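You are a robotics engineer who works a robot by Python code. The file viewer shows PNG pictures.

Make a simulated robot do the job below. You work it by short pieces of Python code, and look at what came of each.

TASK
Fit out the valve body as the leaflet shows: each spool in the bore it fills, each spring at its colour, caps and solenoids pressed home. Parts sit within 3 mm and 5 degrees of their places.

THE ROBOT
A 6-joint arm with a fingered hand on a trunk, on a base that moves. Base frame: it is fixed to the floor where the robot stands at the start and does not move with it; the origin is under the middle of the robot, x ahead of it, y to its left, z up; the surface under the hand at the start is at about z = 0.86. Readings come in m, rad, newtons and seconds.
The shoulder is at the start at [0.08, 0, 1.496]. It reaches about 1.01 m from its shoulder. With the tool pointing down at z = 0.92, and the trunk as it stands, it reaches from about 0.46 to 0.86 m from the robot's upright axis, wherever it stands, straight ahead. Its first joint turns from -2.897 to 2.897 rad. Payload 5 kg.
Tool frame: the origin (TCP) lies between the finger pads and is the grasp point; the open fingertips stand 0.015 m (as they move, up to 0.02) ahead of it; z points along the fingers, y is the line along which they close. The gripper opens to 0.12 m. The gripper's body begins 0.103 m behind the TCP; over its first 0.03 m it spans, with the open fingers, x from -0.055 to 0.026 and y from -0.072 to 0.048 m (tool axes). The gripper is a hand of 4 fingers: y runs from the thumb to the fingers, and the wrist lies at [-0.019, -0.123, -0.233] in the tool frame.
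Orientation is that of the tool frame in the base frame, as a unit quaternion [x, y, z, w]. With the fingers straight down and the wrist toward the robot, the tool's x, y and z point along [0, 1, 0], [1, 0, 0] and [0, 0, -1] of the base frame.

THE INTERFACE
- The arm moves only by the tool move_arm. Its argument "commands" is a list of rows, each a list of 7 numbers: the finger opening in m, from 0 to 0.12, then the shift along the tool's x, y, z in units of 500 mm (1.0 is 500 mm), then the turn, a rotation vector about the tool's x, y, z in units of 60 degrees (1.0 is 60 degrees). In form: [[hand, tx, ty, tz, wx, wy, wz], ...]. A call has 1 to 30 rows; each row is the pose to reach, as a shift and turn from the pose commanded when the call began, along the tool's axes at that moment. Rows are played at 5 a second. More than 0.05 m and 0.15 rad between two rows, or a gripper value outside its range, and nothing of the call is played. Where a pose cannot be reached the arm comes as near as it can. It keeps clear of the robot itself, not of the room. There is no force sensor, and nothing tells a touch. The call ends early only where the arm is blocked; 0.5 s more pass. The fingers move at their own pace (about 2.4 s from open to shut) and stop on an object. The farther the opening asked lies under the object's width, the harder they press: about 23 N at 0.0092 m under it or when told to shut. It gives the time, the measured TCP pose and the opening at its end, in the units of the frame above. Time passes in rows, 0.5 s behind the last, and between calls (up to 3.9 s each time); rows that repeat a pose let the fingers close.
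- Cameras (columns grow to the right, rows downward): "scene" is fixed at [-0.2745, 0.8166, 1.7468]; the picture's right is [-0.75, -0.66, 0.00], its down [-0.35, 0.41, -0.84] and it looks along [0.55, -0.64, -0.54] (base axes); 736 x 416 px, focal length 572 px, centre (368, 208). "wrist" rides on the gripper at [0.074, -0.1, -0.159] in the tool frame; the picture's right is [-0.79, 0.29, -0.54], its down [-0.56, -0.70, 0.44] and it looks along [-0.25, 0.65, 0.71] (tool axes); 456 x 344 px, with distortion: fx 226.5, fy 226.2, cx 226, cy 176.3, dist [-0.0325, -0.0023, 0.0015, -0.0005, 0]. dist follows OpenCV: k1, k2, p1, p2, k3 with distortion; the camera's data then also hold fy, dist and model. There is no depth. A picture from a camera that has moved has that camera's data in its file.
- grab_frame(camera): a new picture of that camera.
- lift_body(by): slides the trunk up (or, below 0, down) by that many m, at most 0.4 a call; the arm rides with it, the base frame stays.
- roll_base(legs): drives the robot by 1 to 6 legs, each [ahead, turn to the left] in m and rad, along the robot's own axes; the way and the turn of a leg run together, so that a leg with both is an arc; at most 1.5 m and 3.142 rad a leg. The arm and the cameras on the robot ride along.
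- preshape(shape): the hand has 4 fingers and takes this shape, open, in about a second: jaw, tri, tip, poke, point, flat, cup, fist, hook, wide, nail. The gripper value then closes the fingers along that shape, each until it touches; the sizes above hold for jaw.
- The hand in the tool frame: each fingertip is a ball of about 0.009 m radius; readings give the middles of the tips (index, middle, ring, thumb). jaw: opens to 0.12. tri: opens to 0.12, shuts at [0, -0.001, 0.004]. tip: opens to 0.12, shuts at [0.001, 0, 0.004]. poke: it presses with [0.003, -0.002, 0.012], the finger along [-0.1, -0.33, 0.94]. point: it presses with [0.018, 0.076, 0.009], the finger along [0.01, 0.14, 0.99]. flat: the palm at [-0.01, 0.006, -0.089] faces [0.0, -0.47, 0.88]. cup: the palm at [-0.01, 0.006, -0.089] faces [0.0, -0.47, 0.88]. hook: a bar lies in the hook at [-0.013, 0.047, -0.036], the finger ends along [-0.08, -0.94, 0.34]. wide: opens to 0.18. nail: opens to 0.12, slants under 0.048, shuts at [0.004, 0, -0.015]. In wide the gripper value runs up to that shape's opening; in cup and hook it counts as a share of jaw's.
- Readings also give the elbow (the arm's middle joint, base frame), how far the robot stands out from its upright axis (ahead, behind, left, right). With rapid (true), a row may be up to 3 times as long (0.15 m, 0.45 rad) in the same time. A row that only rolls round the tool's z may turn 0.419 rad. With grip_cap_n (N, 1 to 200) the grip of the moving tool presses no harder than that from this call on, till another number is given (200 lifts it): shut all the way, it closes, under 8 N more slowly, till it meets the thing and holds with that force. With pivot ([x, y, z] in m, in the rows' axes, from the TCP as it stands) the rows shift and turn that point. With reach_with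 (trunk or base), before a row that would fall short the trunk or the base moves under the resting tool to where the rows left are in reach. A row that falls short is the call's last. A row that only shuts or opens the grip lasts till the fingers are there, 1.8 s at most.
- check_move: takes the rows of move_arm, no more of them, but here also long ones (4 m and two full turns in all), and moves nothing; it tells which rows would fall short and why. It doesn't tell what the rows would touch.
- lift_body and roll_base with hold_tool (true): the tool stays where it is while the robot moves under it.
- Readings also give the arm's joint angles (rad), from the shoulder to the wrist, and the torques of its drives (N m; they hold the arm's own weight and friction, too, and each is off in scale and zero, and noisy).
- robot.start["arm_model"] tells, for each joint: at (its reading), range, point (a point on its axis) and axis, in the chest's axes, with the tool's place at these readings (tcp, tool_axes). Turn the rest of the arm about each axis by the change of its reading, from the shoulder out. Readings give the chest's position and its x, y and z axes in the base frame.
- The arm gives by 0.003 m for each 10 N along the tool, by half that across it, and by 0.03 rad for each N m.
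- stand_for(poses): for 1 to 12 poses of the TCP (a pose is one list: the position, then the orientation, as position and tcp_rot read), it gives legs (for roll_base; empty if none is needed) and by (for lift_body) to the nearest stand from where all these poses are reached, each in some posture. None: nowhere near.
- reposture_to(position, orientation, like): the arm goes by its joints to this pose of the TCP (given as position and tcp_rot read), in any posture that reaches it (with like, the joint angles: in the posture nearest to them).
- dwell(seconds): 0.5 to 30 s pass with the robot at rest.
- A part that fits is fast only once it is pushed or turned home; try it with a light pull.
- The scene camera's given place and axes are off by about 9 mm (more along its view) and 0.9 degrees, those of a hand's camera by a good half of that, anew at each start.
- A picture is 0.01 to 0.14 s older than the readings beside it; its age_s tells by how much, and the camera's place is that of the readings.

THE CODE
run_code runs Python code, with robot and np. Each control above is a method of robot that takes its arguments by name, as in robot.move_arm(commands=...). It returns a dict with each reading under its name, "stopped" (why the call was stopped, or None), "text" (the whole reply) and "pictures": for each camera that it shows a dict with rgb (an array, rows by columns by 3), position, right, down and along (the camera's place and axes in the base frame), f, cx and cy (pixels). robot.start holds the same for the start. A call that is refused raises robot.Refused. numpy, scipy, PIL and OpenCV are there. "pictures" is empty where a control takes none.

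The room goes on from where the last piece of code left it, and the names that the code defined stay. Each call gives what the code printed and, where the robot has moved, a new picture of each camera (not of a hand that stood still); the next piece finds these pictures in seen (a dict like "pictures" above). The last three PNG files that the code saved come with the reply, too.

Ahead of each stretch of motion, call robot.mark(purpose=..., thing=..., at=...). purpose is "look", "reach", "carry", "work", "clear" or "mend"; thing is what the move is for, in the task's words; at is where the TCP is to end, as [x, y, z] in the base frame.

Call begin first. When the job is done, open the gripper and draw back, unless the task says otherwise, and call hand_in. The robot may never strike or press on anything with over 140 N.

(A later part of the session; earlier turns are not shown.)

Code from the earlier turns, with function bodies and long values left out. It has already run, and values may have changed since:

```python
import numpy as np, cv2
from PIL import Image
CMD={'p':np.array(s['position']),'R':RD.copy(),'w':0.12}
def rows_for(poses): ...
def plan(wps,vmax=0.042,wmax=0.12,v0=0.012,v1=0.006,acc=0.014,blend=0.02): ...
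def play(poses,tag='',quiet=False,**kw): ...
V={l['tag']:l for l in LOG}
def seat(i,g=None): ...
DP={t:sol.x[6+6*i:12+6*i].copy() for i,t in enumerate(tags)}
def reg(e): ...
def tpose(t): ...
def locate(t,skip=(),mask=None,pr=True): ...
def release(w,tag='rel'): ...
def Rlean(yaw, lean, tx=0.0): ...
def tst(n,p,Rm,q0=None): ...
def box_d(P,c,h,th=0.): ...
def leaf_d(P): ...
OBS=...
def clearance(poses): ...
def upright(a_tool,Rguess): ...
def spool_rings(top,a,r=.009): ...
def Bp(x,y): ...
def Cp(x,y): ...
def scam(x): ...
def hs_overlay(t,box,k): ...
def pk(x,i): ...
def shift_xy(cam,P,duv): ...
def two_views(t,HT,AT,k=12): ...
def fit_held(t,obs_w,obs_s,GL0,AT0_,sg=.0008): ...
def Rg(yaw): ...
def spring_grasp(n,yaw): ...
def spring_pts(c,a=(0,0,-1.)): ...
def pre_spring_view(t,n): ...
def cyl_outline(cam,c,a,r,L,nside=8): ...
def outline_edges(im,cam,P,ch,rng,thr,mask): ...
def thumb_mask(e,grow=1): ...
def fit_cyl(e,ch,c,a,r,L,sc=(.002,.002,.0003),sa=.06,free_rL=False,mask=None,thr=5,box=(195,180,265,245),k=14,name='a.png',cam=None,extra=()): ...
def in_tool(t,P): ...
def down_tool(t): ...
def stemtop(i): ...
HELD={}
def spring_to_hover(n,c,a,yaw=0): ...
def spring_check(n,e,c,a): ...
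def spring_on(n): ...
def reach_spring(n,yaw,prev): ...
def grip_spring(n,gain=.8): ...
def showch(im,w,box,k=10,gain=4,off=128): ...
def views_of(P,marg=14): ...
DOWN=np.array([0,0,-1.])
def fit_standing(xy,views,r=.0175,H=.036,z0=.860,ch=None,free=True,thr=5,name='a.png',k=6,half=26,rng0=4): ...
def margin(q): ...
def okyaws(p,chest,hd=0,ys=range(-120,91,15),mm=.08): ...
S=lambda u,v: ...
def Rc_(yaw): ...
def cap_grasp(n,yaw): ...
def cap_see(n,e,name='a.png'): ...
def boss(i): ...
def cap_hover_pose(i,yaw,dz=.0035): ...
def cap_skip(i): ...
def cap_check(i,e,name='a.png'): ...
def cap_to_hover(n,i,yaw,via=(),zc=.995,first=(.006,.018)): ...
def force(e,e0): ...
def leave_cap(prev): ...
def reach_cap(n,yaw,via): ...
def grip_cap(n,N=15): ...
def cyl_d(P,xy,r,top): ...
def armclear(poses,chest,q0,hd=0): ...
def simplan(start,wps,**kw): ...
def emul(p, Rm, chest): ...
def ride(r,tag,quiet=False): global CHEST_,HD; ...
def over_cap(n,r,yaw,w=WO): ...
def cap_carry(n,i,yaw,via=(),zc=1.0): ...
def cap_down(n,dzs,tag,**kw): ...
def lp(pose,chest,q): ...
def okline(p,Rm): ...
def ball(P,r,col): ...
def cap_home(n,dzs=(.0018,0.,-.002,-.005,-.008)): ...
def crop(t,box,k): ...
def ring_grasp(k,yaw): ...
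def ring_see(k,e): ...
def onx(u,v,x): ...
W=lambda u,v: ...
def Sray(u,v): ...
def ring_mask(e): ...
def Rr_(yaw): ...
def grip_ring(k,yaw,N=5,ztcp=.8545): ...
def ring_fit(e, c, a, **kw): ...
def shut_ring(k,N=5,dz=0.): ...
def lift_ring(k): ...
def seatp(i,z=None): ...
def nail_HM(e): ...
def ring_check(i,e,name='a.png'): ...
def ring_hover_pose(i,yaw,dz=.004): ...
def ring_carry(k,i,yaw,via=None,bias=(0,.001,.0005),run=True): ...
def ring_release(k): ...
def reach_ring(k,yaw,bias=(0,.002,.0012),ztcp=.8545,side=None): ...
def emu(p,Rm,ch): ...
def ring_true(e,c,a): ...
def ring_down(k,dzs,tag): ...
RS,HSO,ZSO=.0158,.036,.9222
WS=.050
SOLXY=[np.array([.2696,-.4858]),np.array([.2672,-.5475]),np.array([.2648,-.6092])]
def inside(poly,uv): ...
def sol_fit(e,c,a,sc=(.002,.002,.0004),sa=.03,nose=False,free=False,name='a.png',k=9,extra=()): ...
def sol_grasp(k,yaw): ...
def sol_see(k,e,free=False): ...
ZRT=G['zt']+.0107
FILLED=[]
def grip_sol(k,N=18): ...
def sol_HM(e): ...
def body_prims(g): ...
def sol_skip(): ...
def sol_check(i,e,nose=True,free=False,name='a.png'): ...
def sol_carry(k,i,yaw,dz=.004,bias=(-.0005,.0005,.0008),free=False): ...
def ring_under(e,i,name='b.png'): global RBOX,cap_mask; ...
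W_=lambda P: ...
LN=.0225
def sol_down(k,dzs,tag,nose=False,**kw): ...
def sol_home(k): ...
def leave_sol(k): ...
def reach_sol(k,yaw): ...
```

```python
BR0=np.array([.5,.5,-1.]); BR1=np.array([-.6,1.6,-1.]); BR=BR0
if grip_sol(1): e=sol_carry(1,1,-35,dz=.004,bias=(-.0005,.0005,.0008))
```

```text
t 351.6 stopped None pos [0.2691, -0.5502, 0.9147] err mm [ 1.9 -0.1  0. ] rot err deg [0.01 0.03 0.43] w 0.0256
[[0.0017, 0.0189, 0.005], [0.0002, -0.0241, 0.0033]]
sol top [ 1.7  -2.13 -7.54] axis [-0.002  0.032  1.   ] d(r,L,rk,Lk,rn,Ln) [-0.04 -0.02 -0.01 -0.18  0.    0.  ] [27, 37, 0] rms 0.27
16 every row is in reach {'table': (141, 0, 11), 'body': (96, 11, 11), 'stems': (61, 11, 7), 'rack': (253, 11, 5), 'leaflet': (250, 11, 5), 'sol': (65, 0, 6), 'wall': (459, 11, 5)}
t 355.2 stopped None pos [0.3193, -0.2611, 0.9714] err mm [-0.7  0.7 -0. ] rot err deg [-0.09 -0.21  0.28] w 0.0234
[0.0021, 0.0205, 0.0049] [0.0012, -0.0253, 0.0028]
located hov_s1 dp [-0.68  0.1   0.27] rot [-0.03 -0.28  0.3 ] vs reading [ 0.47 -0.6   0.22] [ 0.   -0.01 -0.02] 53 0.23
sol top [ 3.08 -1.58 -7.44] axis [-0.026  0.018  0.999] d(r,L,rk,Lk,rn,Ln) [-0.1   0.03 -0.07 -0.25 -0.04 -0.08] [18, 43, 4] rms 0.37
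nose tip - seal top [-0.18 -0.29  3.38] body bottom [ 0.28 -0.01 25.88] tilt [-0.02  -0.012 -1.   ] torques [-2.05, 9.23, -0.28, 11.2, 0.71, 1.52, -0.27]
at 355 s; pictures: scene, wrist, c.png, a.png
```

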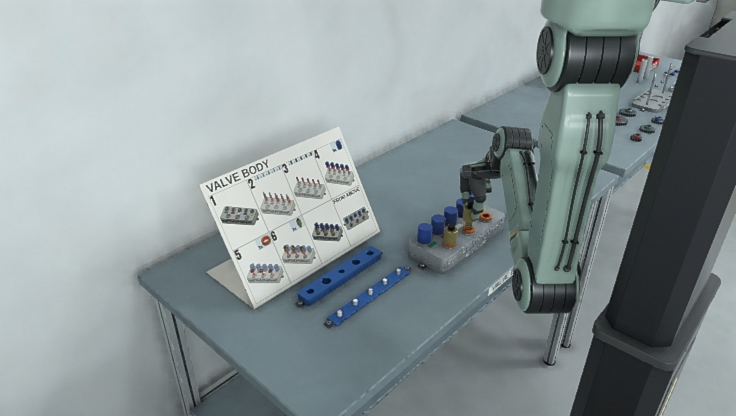

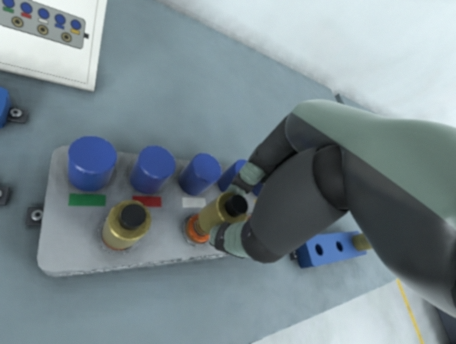

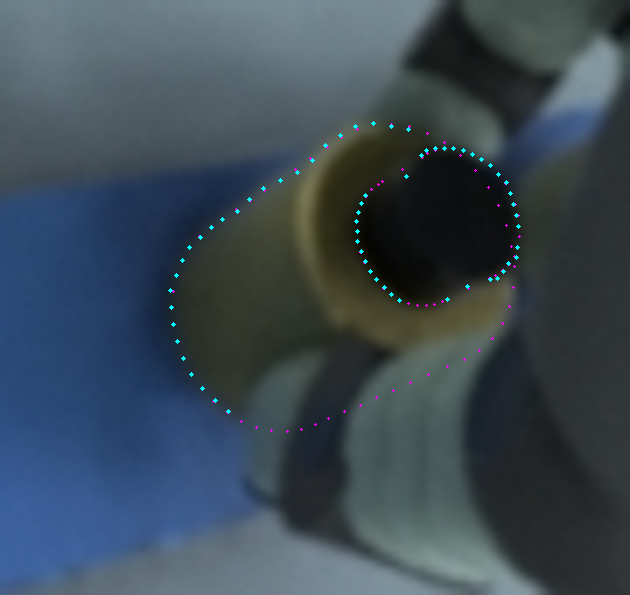

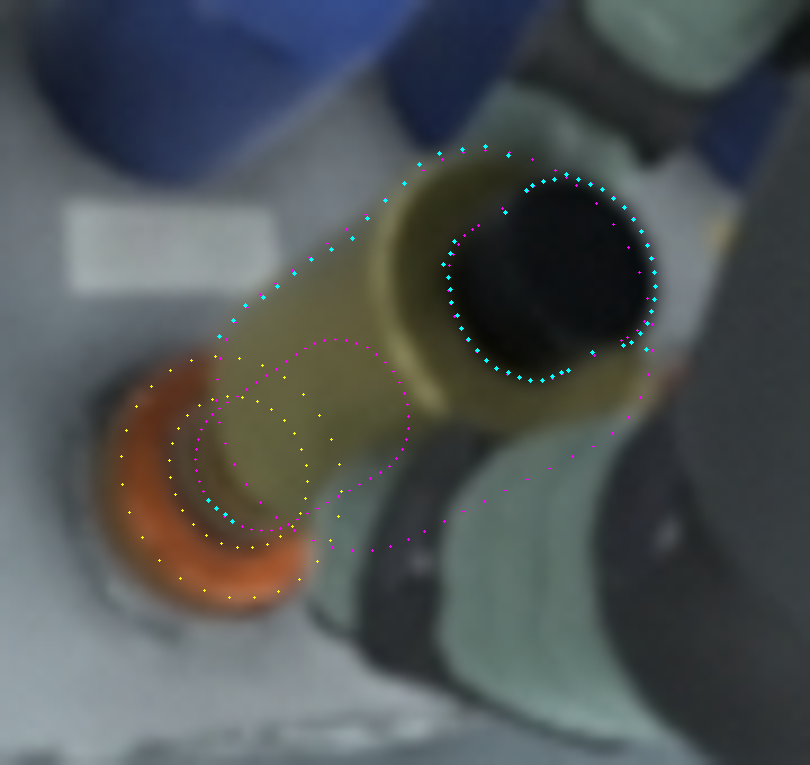

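```python
HELD['off']=DP['hov_s1'][:3]*[1,1,1]+[0,0,.0004]; BR=BR1
e0,tip,bot,c2,a2=sol_down(1,(.0016,0.,-.002,-.005,-.008,-.011,-.014,-.017),'in')
```

```text
t 357.0 stopped None pos [0.3204, -0.2615, 0.9505] err mm [ 1.2  0.6 -0.1] rot err deg [-0.17 -0.15  0.43] w 0.0232
[0.0021, 0.0205, 0.0049] [0.0009, -0.0245, 0.0026]
located in_s1 dp [0.6  0.64 0.32] rot [-0.11 -0.19  0.27] vs reading [0.16 0.16 0.09] [ 0.04 -0.01 -0.11] 50 0.32
sol top [ 4.05 -1.61 -7.32] axis [-0.073  0.002  0.997] d(r,L,rk,Lk,rn,Ln) [-0.43 -0.   -0.04 -0.13  0.    0.  ] [25, 42, 0] rms 0.38
nose tip - seal top [ -0.33  -0.49 -17.38] body bottom [0.48 0.22 5.09] tilt [-0.036 -0.032 -0.999] torques [-2.31, 8.08, 0.07, 11.62, 1.01, 1.18, -0.25]
slip [ 0.97 -0.03  0.12] [-0.047 -0.015 -0.002] force [ 1.9 -2.7 -1.9]
at 357 s; pictures: scene, wrist, a.png
```

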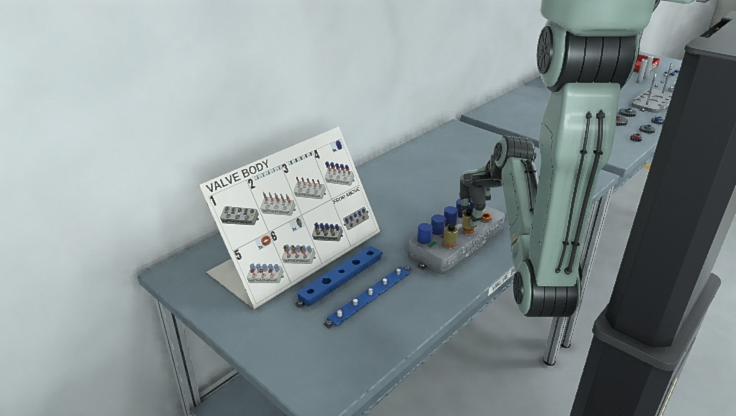

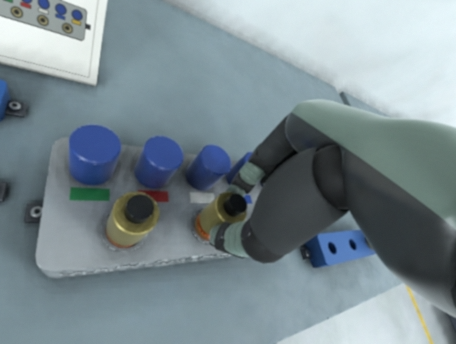

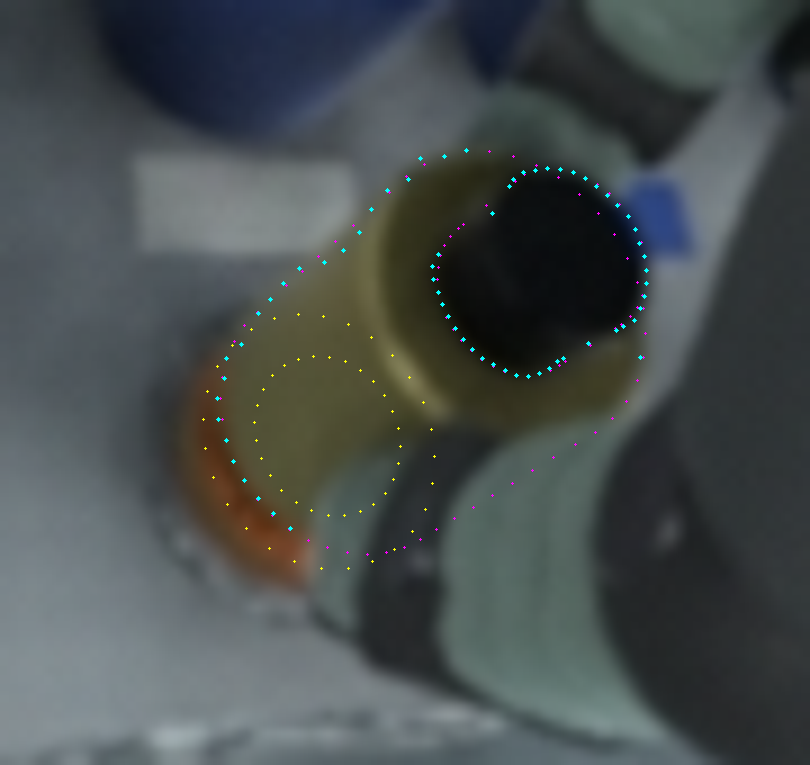

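```python
a=np.array([-.052,.012,1]); HELD.update(c=np.array([.0038,-.0016,-.0074]),a=a/np.linalg.norm(a)); HELD['off']=(HELD['off']+DP['in_s1'][:3])/2
def sol_home(k):
    robot.mark(purpose='work',thing='press the solenoid home',at=(CMD['p']-[0,0,.006]).tolist())
    e,tip,bot,c2,a2=sol_down(k,(-.0205,-.024,-.0275,-.031,-.0335),'press'); f1=force(e,V['hov_s%d'%k]); z1=bot[2]
    e,tip,bot,c2,a2=sol_down(k,(-.0285,-.024,-.0202),'pull'); f2=force(e,V['hov_s%d'%k])
    print('press',f1[2].round(1),'pull',f2[2].round(1),'lag mm',((DP[e['tag']][2]-HELD['off'][2])*1000).round(1))
sol_home(1)
```

```text
t 358.2 stopped None pos [0.319, -0.2615, 0.9435] err mm [0.7 1.3 9.3] rot err deg [-0.3  -0.51  0.32] w 0.0236
[0.0021, 0.0205, 0.0049] [0.0009, -0.0245, 0.0026]
located press_s1 dp [ 0.34 -0.04  9.48] rot [-0.2  -0.51  0.28] vs reading [ 0.22 -0.85  0.28] [ 0.01 -0.   -0.03] 50 0.31
sol top [ 3.46 -0.64 -7.34] axis [-0.055  0.02   0.998] d(r,L,rk,Lk,rn,Ln) [-0.32 -0.04  0.06 -0.14  0.    0.  ] [22, 42, 0] rms 0.41
nose tip - seal top [  1.68  -1.84 -24.59] body bottom [ 1.38 -1.59 -2.1 ] tilt [ 0.013 -0.011 -1.   ] torques [-1.97, 2.13, 0.0, 4.14, 0.36, -0.74, -0.57]
slip [-0.34  0.96  0.06] [-0.003  0.008 -0.   ] force [ 1.2 -1.8 15.2]
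t 359.1 stopped None pos [0.3191, -0.2625, 0.9452] err mm [ 0.8  0.3 -2.3] rot err deg [0.05 0.06 0.18] w 0.0221
[0.0021, 0.0205, 0.0049] [0.0009, -0.0245, 0.0026]
located pull_s1 dp [-0.06 -0.16 -2.08] rot [0.08 0.   0.26] vs reading [ 0.28 -0.52  0.34] [ 0.   -0.01 -0.02] 51 0.25
sol top [ 4.02 -1.24 -7.29] axis [-0.071  0.037  0.997] d(r,L,rk,Lk,rn,Ln) [-0.22 -0.05 -0.04 -0.19  0.    0.  ] [23, 40, 0] rms 0.38
nose tip - seal top [  0.98  -2.24 -22.85] body bottom [ 0.75 -1.59 -0.36] tilt [ 0.01  -0.029 -1.   ] torques [-1.7, 10.34, 0.05, 13.6, 1.4, 1.5, -0.19]
slip [0.22 0.36 0.11] [-0.019  0.025 -0.002] force [ 2.2 -1.7 -6.5]
press 15.2 pull -6.5 lag mm -2.6
at 359 s; pictures: scene, wrist, a.png
```

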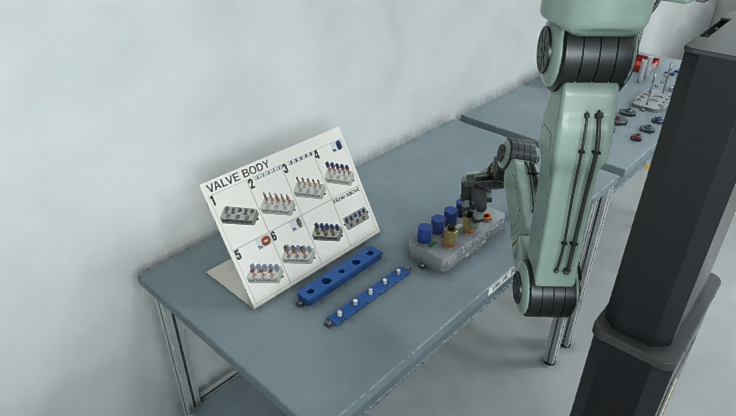

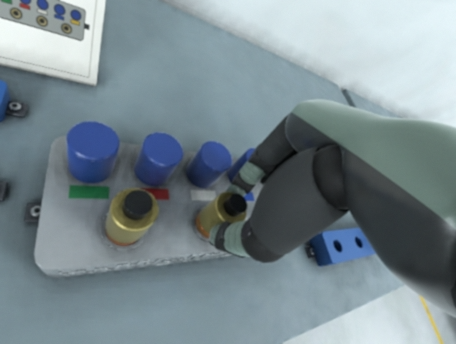

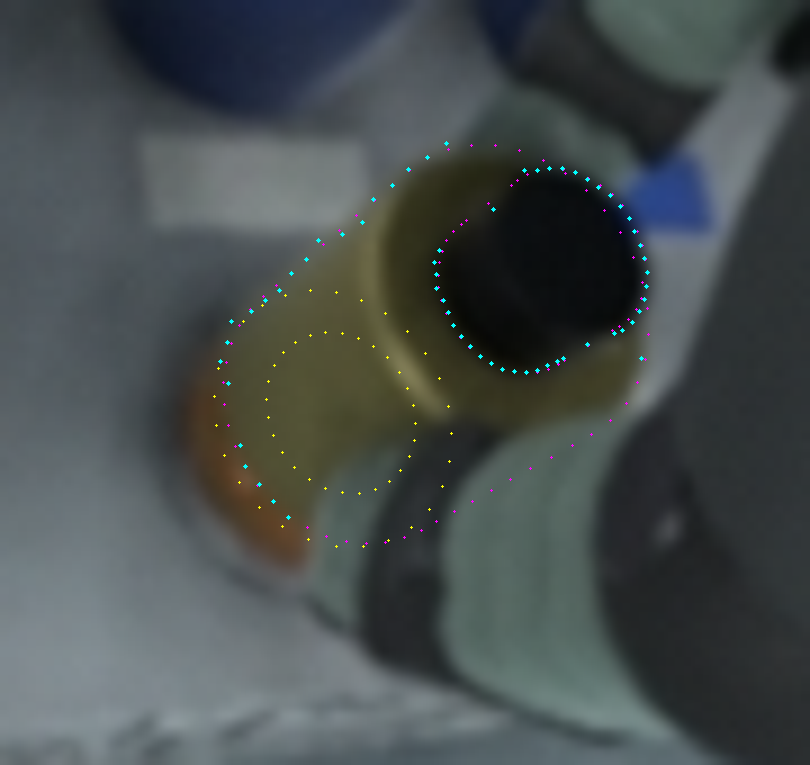

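```python
SOLXY[2]=np.array([.2660,-.6108])
leave_sol(1); BR=BR0; e=reach_sol(2,-48)
```

```text
located rel_s1 dp [-0.21 -0.14  1.44] rot [ 0.07 -0.13  0.18] vs reading [0.52 0.38 0.43] [ 0.03 -0.01 -0.04] 51 0.28
sol top [ 3.83 -1.63 -3.91] axis [-0.071  0.036  0.997] d(r,L,rk,Lk,rn,Ln) [-0.18 -0.07 -0.09 -0.13  0.    0.  ] [33, 44, 0] rms 0.31
released solenoid: off its place (mm) [-0.12 -0.3  -0.24] axis [ 0.011 -0.028 -1.   ]
14 every row is in reach {'table': (86, 13, 11), 'body': (82, 0, 6), 'stems': (50, 0, 7), 'rack': (251, 0, 5), 'leaflet': (249, 0, 5), 'sol': (24, 0, 11), 'wall': (463, 0, 5)}
t 364.1 stopped None pos [0.2668, -0.6135, 0.9159] err mm [ 1.5 -0.5  1.2] rot err deg [-0.09 -0.08  0.35] w 0.0496
DP [ 1.6 -0.4  1.4] predicted top in tool [ 1.07 -2.77 -6.09]
sol top [ 0.57 -2.59 -6.05] axis [0.    0.028 1.   ] d(r,L,rk,Lk,rn,Ln) [-0.11 -0.07  0.   -0.1   0.    0.  ] [28, 39, 0] rms 0.3
solenoid at [ 0.2658 -0.6113] offset from grip centre [-0.03 -1.25  0.  ]
at 364 s; pictures: scene, wrist, c.png, a.png
```

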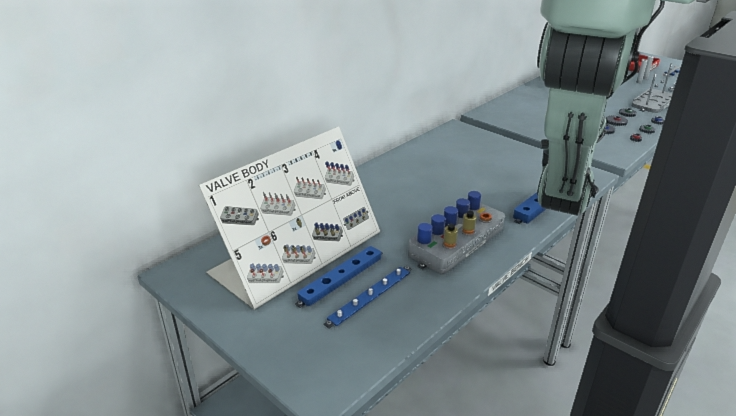

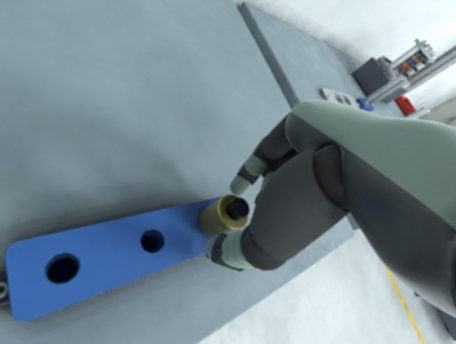

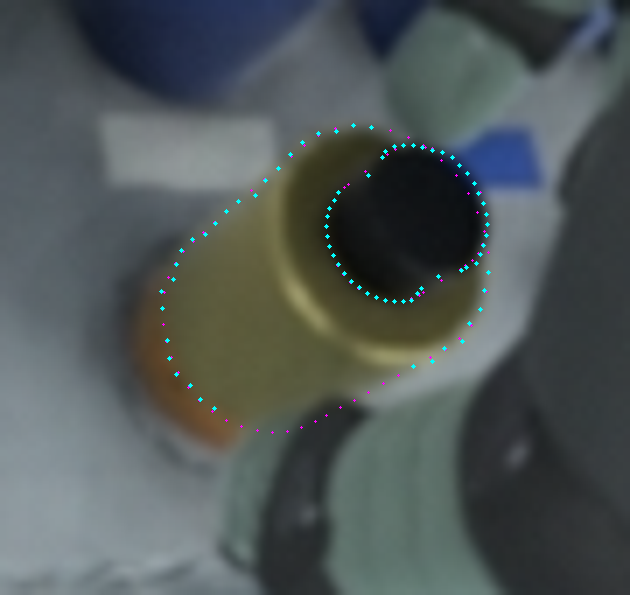

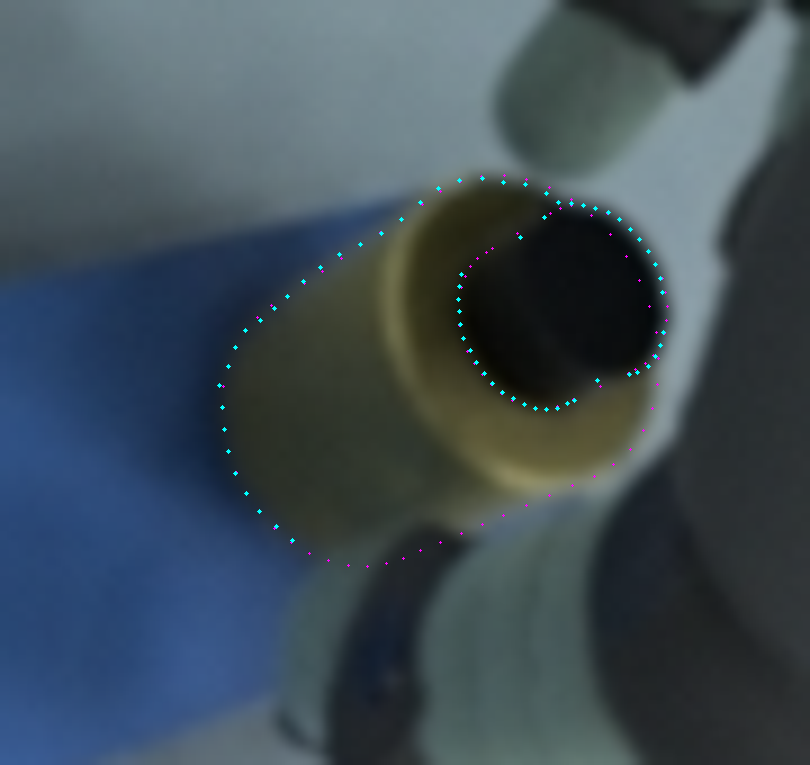

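```python
HELD['dx'][1]=-.0016; OBS['sol']=lambda P:np.min([cyl_d(P,seat(i),.016,.966) for i in FILLED],0)
if grip_sol(2,N=16): e=sol_carry(2,2,-45,dz=.004,bias=(0,.0003,.0005))
```

```text
t 366.0 stopped None pos [0.2661, -0.6118, 0.915] err mm [1.6 0.4 0.3] rot err deg [-0.09 -0.08  0.35] w 0.0261
[[0.0008, 0.0202, 0.005], [0.0002, -0.025, 0.0029]]
sol top [ 0.15 -0.28 -6.66] axis [-0.003  0.024  1.   ] d(r,L,rk,Lk,rn,Ln) [ 0.01 -0.03 -0.   -0.13  0.    0.  ] [26, 31, 0] rms 0.26
16 every row is in reach {'table': (140, 0, 11), 'body': (97, 11, 11), 'stems': (62, 11, 7), 'rack': (298, 11, 0), 'leaflet': (301, 11, 5), 'sol': (66, 11, 2), 'wall': (462, 11, 5)}
t 369.5 stopped None pos [0.3173, -0.338, 0.973] err mm [1.6 0.9 0.3] rot err deg [0.09 0.12 0.28] w 0.0254
[0.0008, 0.0202, 0.005] [-0.0001, -0.0245, 0.0032]
located hov_s2 dp [0.81 1.08 0.21] rot [0.07 0.04 0.26] vs reading [0.27 0.01 0.09] [-0.   -0.01 -0.  ] 72 0.25
sol top [ 0.84  0.32 -6.66] axis [-0.023  0.001  1.   ] d(r,L,rk,Lk,rn,Ln) [ 0.04  0.    0.01 -0.3   0.    0.  ] [8, 37, 0] rms 0.3
nose tip - seal top [-0.12  1.03  3.73] body bottom [ 0.59  0.96 26.21] tilt [-0.032  0.003 -0.999] torques [-2.12, 11.94, 0.01, 11.1, 0.68, 1.54, -0.31]
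at 370 s; pictures: scene, wrist, c.png, a.png
```

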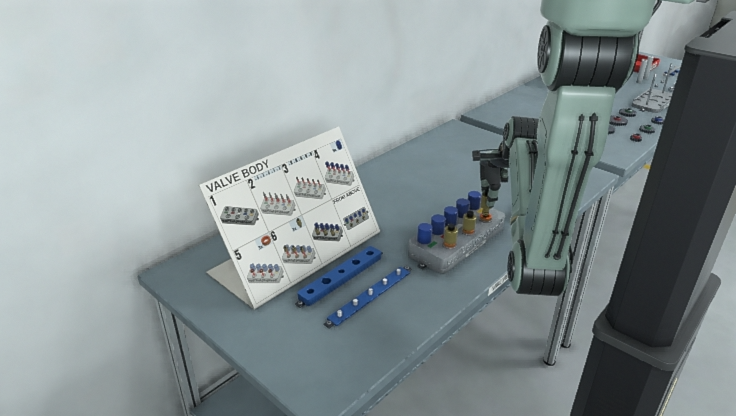

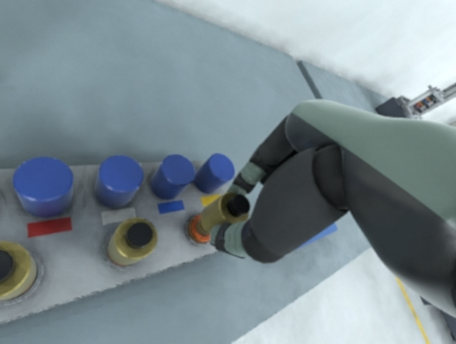

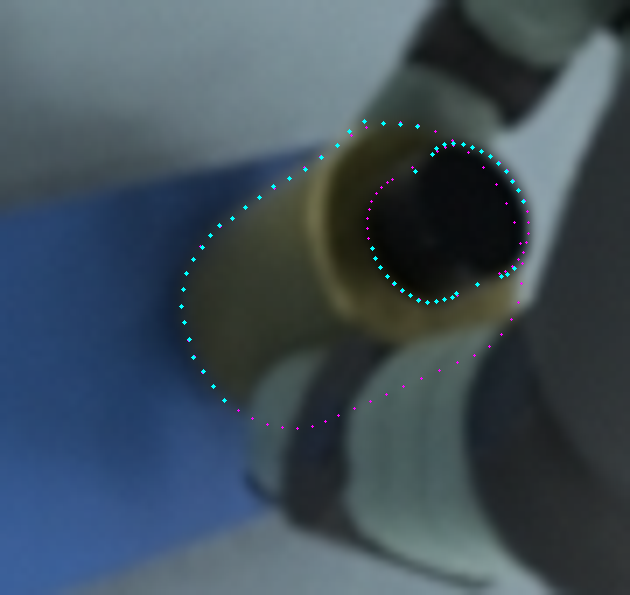

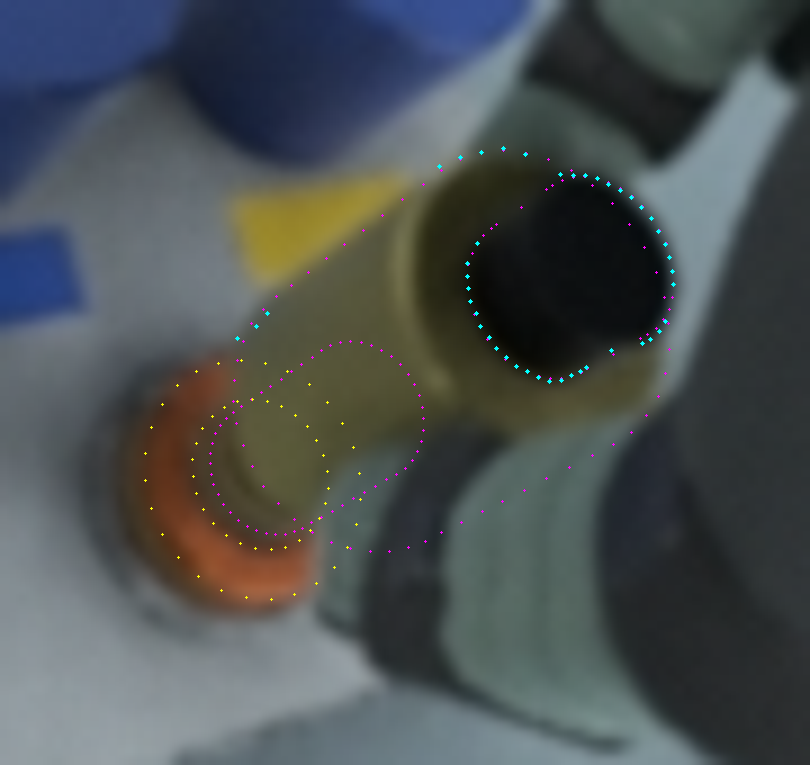

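```python
a=np.array([-.017,.007,1]); HELD.update(a=a/np.linalg.norm(a),c=np.array([.0007,.0002,-.00666])); HELD['off']=DP['hov_s2'][:3]+[0,0,.0003]; BR=BR1
e0,tip,bot,c2,a2=sol_down(2,(.002,0.,-.002,-.005,-.008,-.011,-.014,-.017),'in')
```

```text
t 371.4 stopped None pos [0.3152, -0.34, 0.9542] err mm [ 0.8 -0.3  2.5] rot err deg [-0.09 -0.22  0.28] w 0.0255
[0.001, 0.0204, 0.0048] [-0.0001, -0.0245, 0.0032]
located in_s2 dp [0.37 0.12 2.56] rot [-0.08 -0.32  0.26] vs reading [ 0.37  0.67 -0.01] [-0.   -0.    0.02] 69 0.27
sol top [ 1.08  0.56 -6.63] axis [-0.026  0.004  1.   ] d(r,L,rk,Lk,rn,Ln) [-0.02 -0.01 -0.02 -0.13  0.    0.  ] [15, 39, 0] rms 0.32
nose tip - seal top [ -0.09  -1.27 -14.97] body bottom [-0.04 -1.14  7.53] tilt [-0.002 -0.006 -1.   ] torques [-1.37, 8.19, 0.0, 8.86, 0.7, 0.23, -0.47]
slip [0.38 0.36 0.03] [-0.009 -0.003 -0.   ] force [ 3.3 -2.3  3.8]
at 372 s; pictures: scene, wrist, a.png
```

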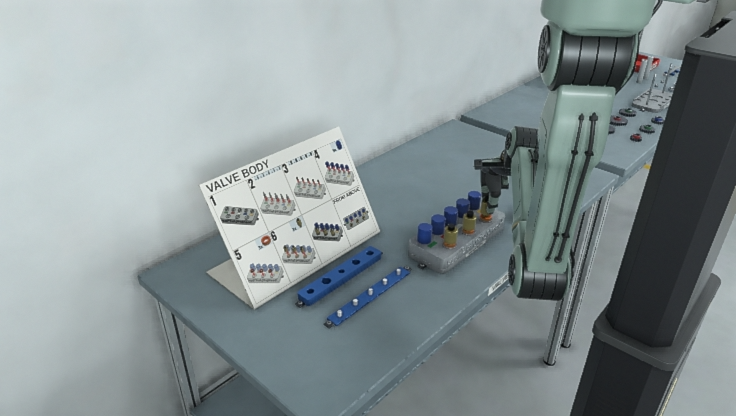

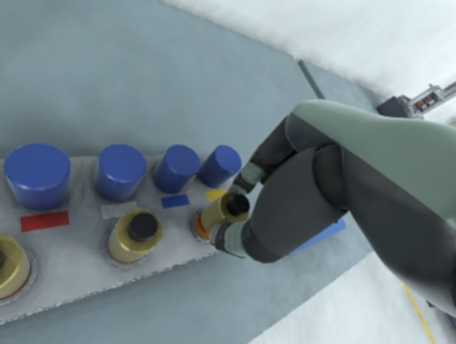

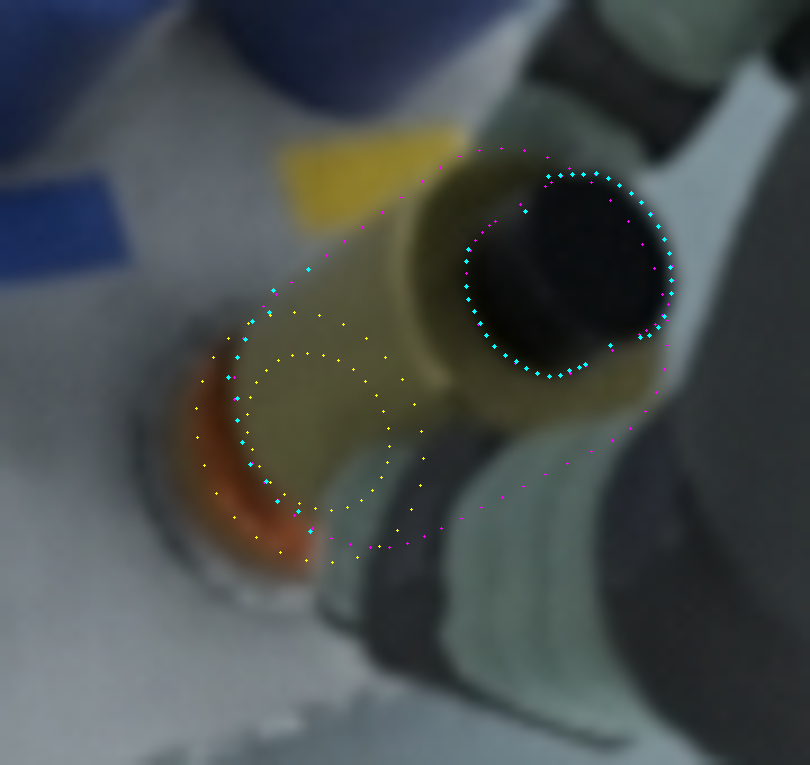

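```python
HELD['off']=HELD['off']+[-.0002,-.0011,0]
e0,tip,bot,c2,a2=sol_down(2,(-.0165,-.018,-.0195),'in2')
```

```text
t 372.4 stopped None pos [0.3145, -0.3372, 0.9532] err mm [-0.1  1.4  4. ] rot err deg [-0.22 -0.52  0.17] w 0.0255
[0.001, 0.0204, 0.0048] [-0.0001, -0.0245, 0.0032]
located in2_s2 dp [ 0.54 -0.2   4.4 ] rot [-0.24 -0.48  0.22] vs reading [ 0.29 -0.59  0.39] [-0.01 -0.01  0.  ] 67 0.23
sol top [ 1.18  0.7  -6.62] axis [-0.05   0.001  0.999] d(r,L,rk,Lk,rn,Ln) [-0.12 -0.02  0.04 -0.06  0.    0.  ] [15, 41, 0] rms 0.28
nose tip - seal top [ -0.56  -1.56 -15.61] body bottom [-0.12 -1.02  6.88] tilt [-0.019 -0.024 -1.   ] torques [-1.24, 6.6, -0.04, 7.8, 0.62, -0.42, -0.47]
slip [0.48 0.5  0.04] [-0.033 -0.006 -0.001] force [ 4.4 -3.2  5.7]
at 372 s; pictures: scene, wrist, a.png
```

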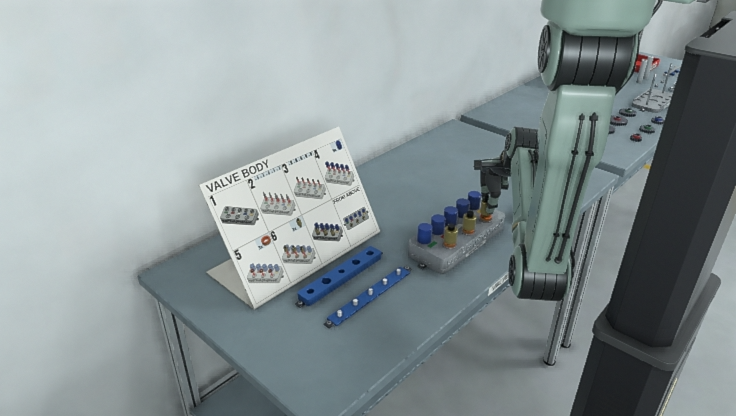

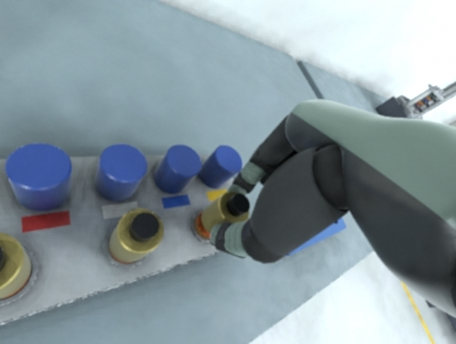

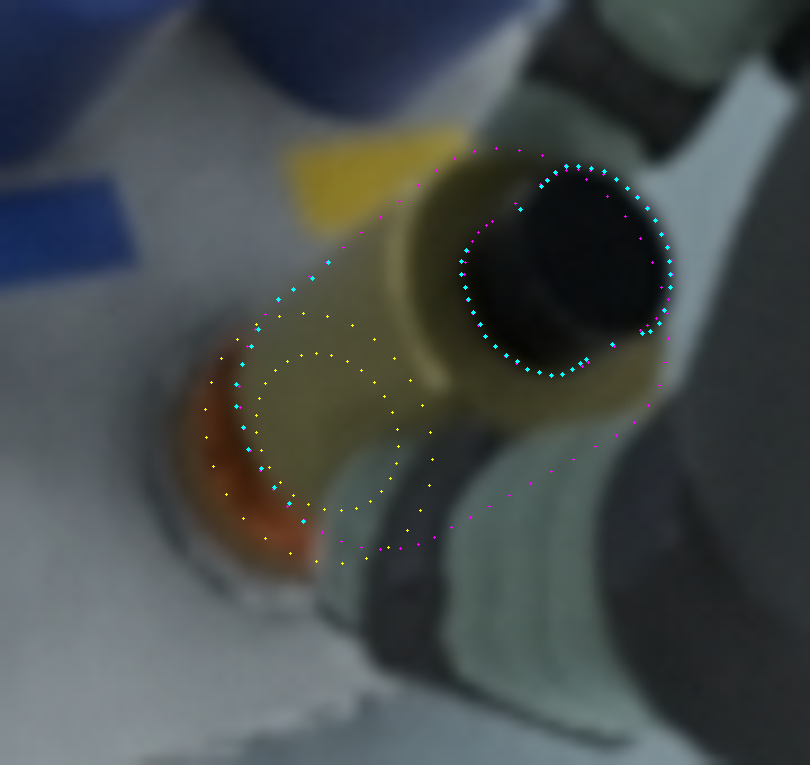

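```python
robot.mark(purpose='mend',thing='solenoid into its seat',at=(CMD['p']-[0,0,.003]).tolist())
e0,tip,bot,c2,a2=sol_down(2,(-.0155,-.012),'ease')
BR=BR0; print('other channel'); c3,a3,_=sol_fit(e0,c2,a2,nose=True,name=None); BR=BR1
p_,R_=tpose(e0['tag']); print(((p_+R_@(c3+a3*(HSO+LN))-seatp(2,ZRT))*1000).round(2))
ims=[crop(t,(185,185,255,245),7) for t in('hov_s2','in_s2','ease_s2')]; Image.fromarray(np.hstack(ims)).save('b.png')
Image.fromarray(np.hstack([cv2.resize(V[t]['pictures']['scene']['rgb'][185:230,465:505],None,fx=12,fy=12,interpolation=cv2.INTER_CUBIC) for t in('pre_s2','in2_s2','ease_s2')])).save('c.png')
```

```text
t 373.2 stopped None pos [0.3152, -0.3391, 0.9556] err mm [ 0.6 -0.5 -1.1] rot err deg [-0.09 -0.23  0.39] w 0.0251
[0.001, 0.0204, 0.0048] [-0.0001, -0.0245, 0.0032]
located ease_s2 dp [ 0.28  0.02 -0.3 ] rot [-0.06 -0.21  0.28] vs reading [ 0.49 -0.01 -0.05] [ 0.02 -0.01 -0.06] 68 0.25
sol top [ 1.48  0.27 -6.58] axis [-0.049  0.016  0.999] d(r,L,rk,Lk,rn,Ln) [-0.08 -0.04  0.02 -0.21  0.    0.  ] [15, 41, 0] rms 0.39
nose tip - seal top [ -0.48  -1.22 -12.84] body bottom [-0.2  -0.53  9.65] tilt [-0.012 -0.03  -0.999] torques [-1.17, 10.08, -0.01, 11.81, 0.85, 0.6, -0.35]
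slip [0.78 0.07 0.08] [-0.032  0.009 -0.001] force [ 5.3 -3.9 -3.5]
other channel
sol top [ 1.78 -0.26 -6.64] axis [ 0.002 -0.066  0.998] d(r,L,rk,Lk,rn,Ln) [ 0.02  0.13 -0.01 -0.08  0.07  0.09] [11, 41, 15] rms 0.4
[ -1.96   4.89 -12.65]
at 373 s; pictures: scene, wrist, a.png, b.png, c.png
```

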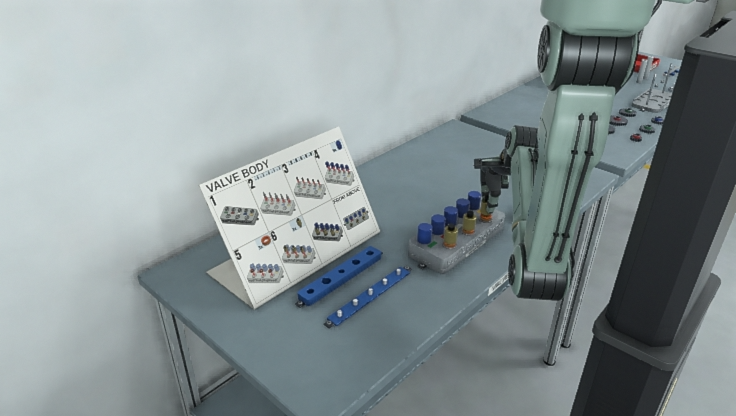

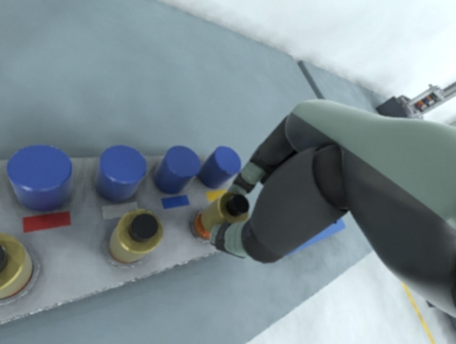

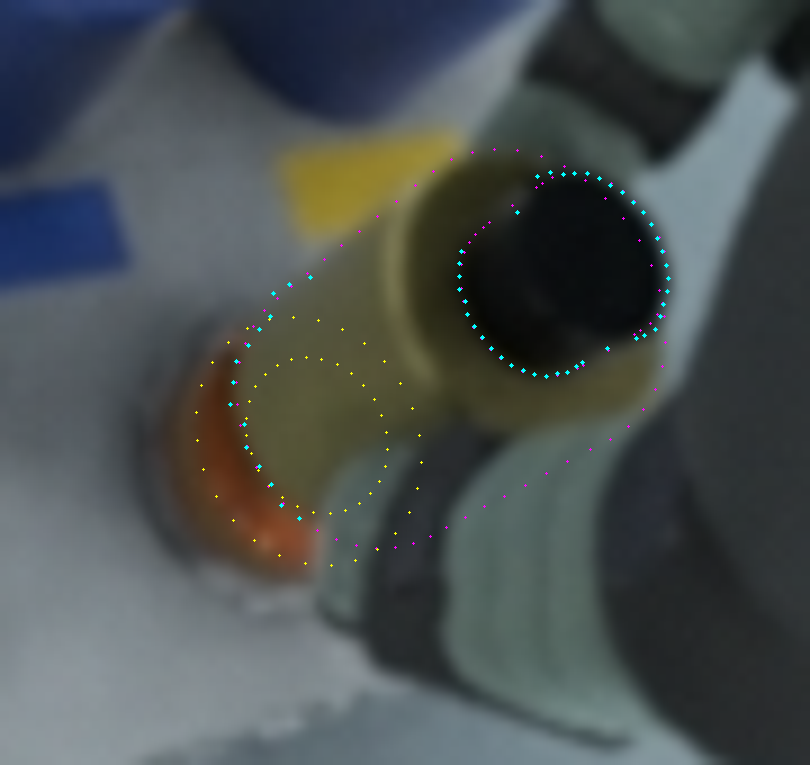

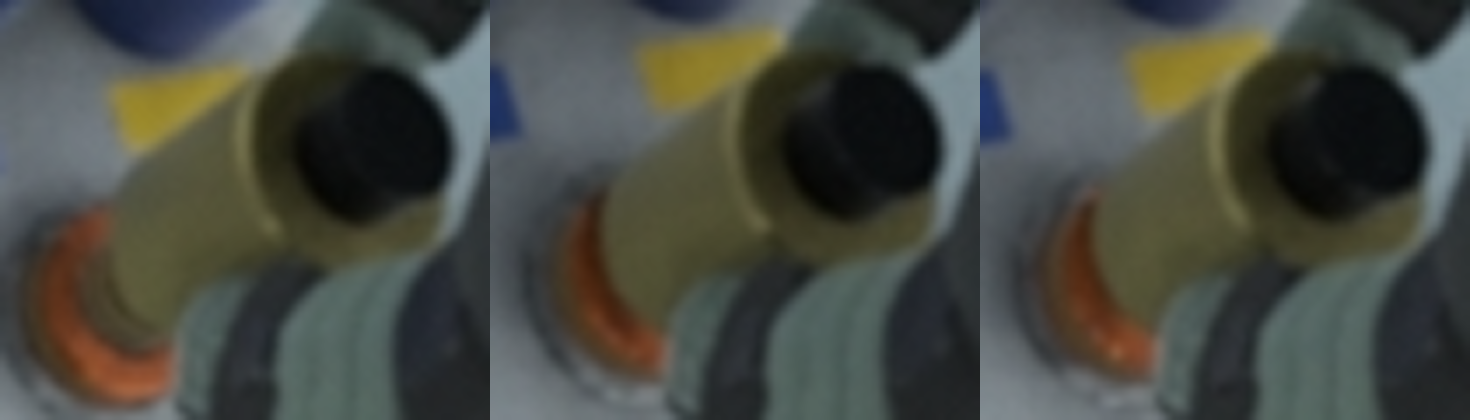

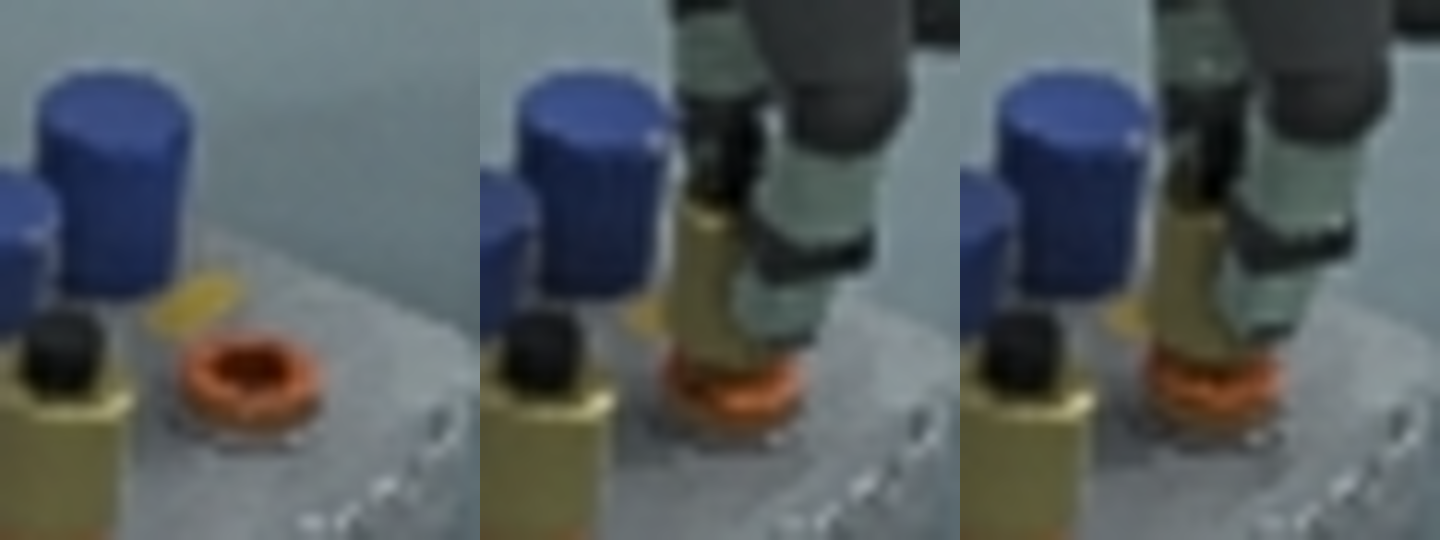

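```python
a=np.array([-.044,.009,1]); a/=np.linalg.norm(a); c=np.array([.00146,.00028,-.0066]); p_,R_=tpose('ease_s2')
print('tip now',((p_+R_@(c+a*(HSO+LN))-seatp(2,ZRT))*1000).round(2),'tilt',(R_@a).round(3))
HELD.update(c=c,a=a); HELD['off']=DP['ease_s2'][:3]*[1,1,0]+[0,-.0002,.0004]
robot.mark(purpose='carry',thing='solenoid into its seat',at=(CMD['p']-[0,0,.011]).tolist())
e0,tip,bot,c2,a2=sol_down(2,(-.0125,-.014,-.0158,-.0175,-.019),'in3')
```

```text
tip now [ -0.58  -0.73 -12.84] tilt [-0.014 -0.022 -1.   ]
t 374.7 stopped None pos [0.3145, -0.3407, 0.9542] err mm [ 0.1 -1.9  4.4] rot err deg [-0.21 -0.27  0.17] w 0.0252
[0.001, 0.0204, 0.0048] [-0.0001, -0.0245, 0.0032]
located in3_s2 dp [ 0.42 -0.61  4.  ] rot [-0.2  -0.29  0.18] vs reading [ 0.68  0.93 -0.18] [-0.01 -0.    0.04] 68 0.24
sol top [ 1.63  0.92 -6.59] axis [-0.064  0.013  0.998] d(r,L,rk,Lk,rn,Ln) [-0.05 -0.03  0.17 -0.16  0.    0.  ] [10, 41, 0] rms 0.33
nose tip - seal top [  0.32  -1.94 -15.39] body bottom [ 0.45 -1.47  7.11] tilt [-0.006 -0.021 -1.   ] torques [-1.58, 7.62, 0.03, 8.12, 0.54, -0.43, -0.43]
slip [0.17 0.64 0.01] [-0.02   0.004 -0.001] force [ 3.3 -2.7  5.2]
at 375 s; pictures: scene, wrist, a.png
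```

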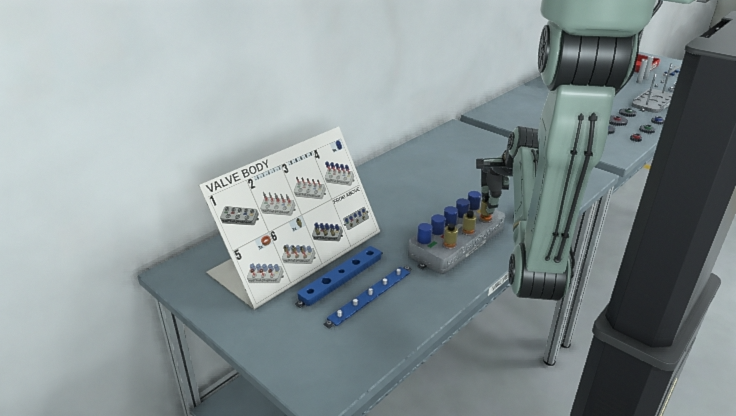

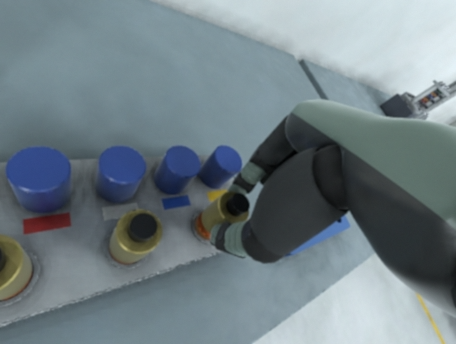

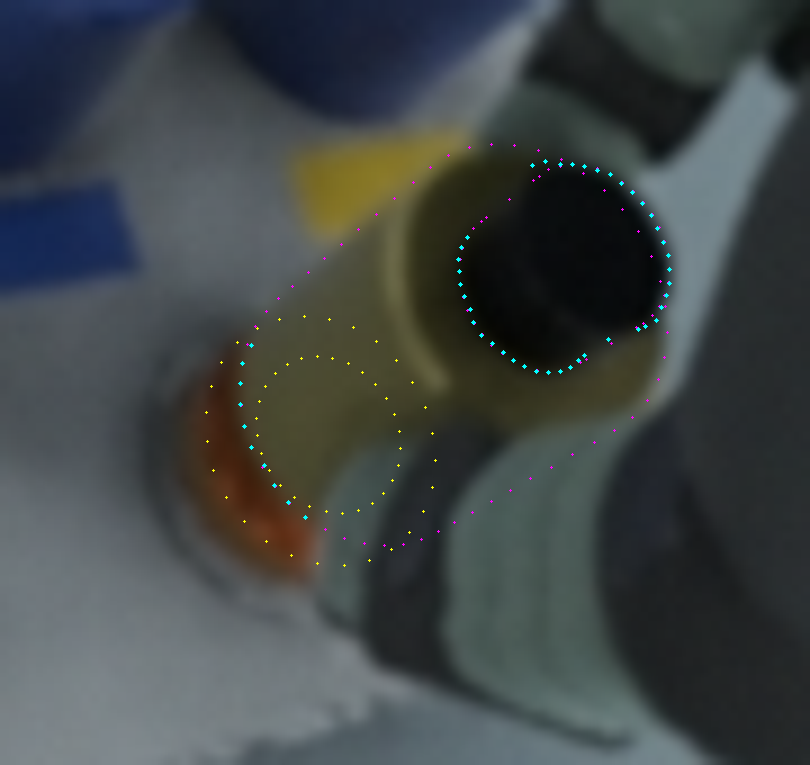

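```python
robot.mark(purpose='mend',thing='solenoid into its seat',at=(CMD['p']+[0,.0014,-.003]).tolist())
def sol_rel(k,steps,tag):
    p0=CMD['p'].copy(); e=reg(play([(p0+np.array(s_),CMD['R'],0.) for s_ in steps],tag+'_s%d'%k))
    c2,a2,tip,bot,dd=sol_check(HELD['i'],e,nose=False); print('force',force(e,V['hov_s%d'%k]).round(1)); return e,tip,bot,c2,a2
e,tip,bot,c2,a2=sol_rel(2,[(0,0,.004),(0,.0005,.007),(0,.0014,.0072)],'ease2')
```

```text
t 375.6 stopped None pos [0.316, -0.3366, 0.9574] err mm [1.6 0.8 0.4] rot err deg [-0.11 -0.22  0.17] w 0.0248
[0.001, 0.0204, 0.0048] [-0.0001, -0.0245, 0.0032]
located ease2_s2 dp [0.86 0.11 0.1 ] rot [-0.08 -0.29  0.19] vs reading [-0.56 -0.24 -0.21] [-0.    0.01 -0.01] 64 0.29
sol top [ 2.17 -0.1  -6.5 ] axis [-0.091  0.021  0.996] d(r,L,rk,Lk,rn,Ln) [-0.23 -0.03  0.07 -0.11  0.    0.  ] [13, 41, 0] rms 0.39
nose tip - seal top [ -0.36  -0.06 -12.09] body bottom [ 0.08  0.91 10.38] tilt [-0.02  -0.043 -0.999] torques [-2.07, 10.02, -0.1, 11.19, 0.91, 0.44, -0.3]
force [ 3.3 -4.  -1.8]
at 376 s; pictures: scene, wrist, a.png
```

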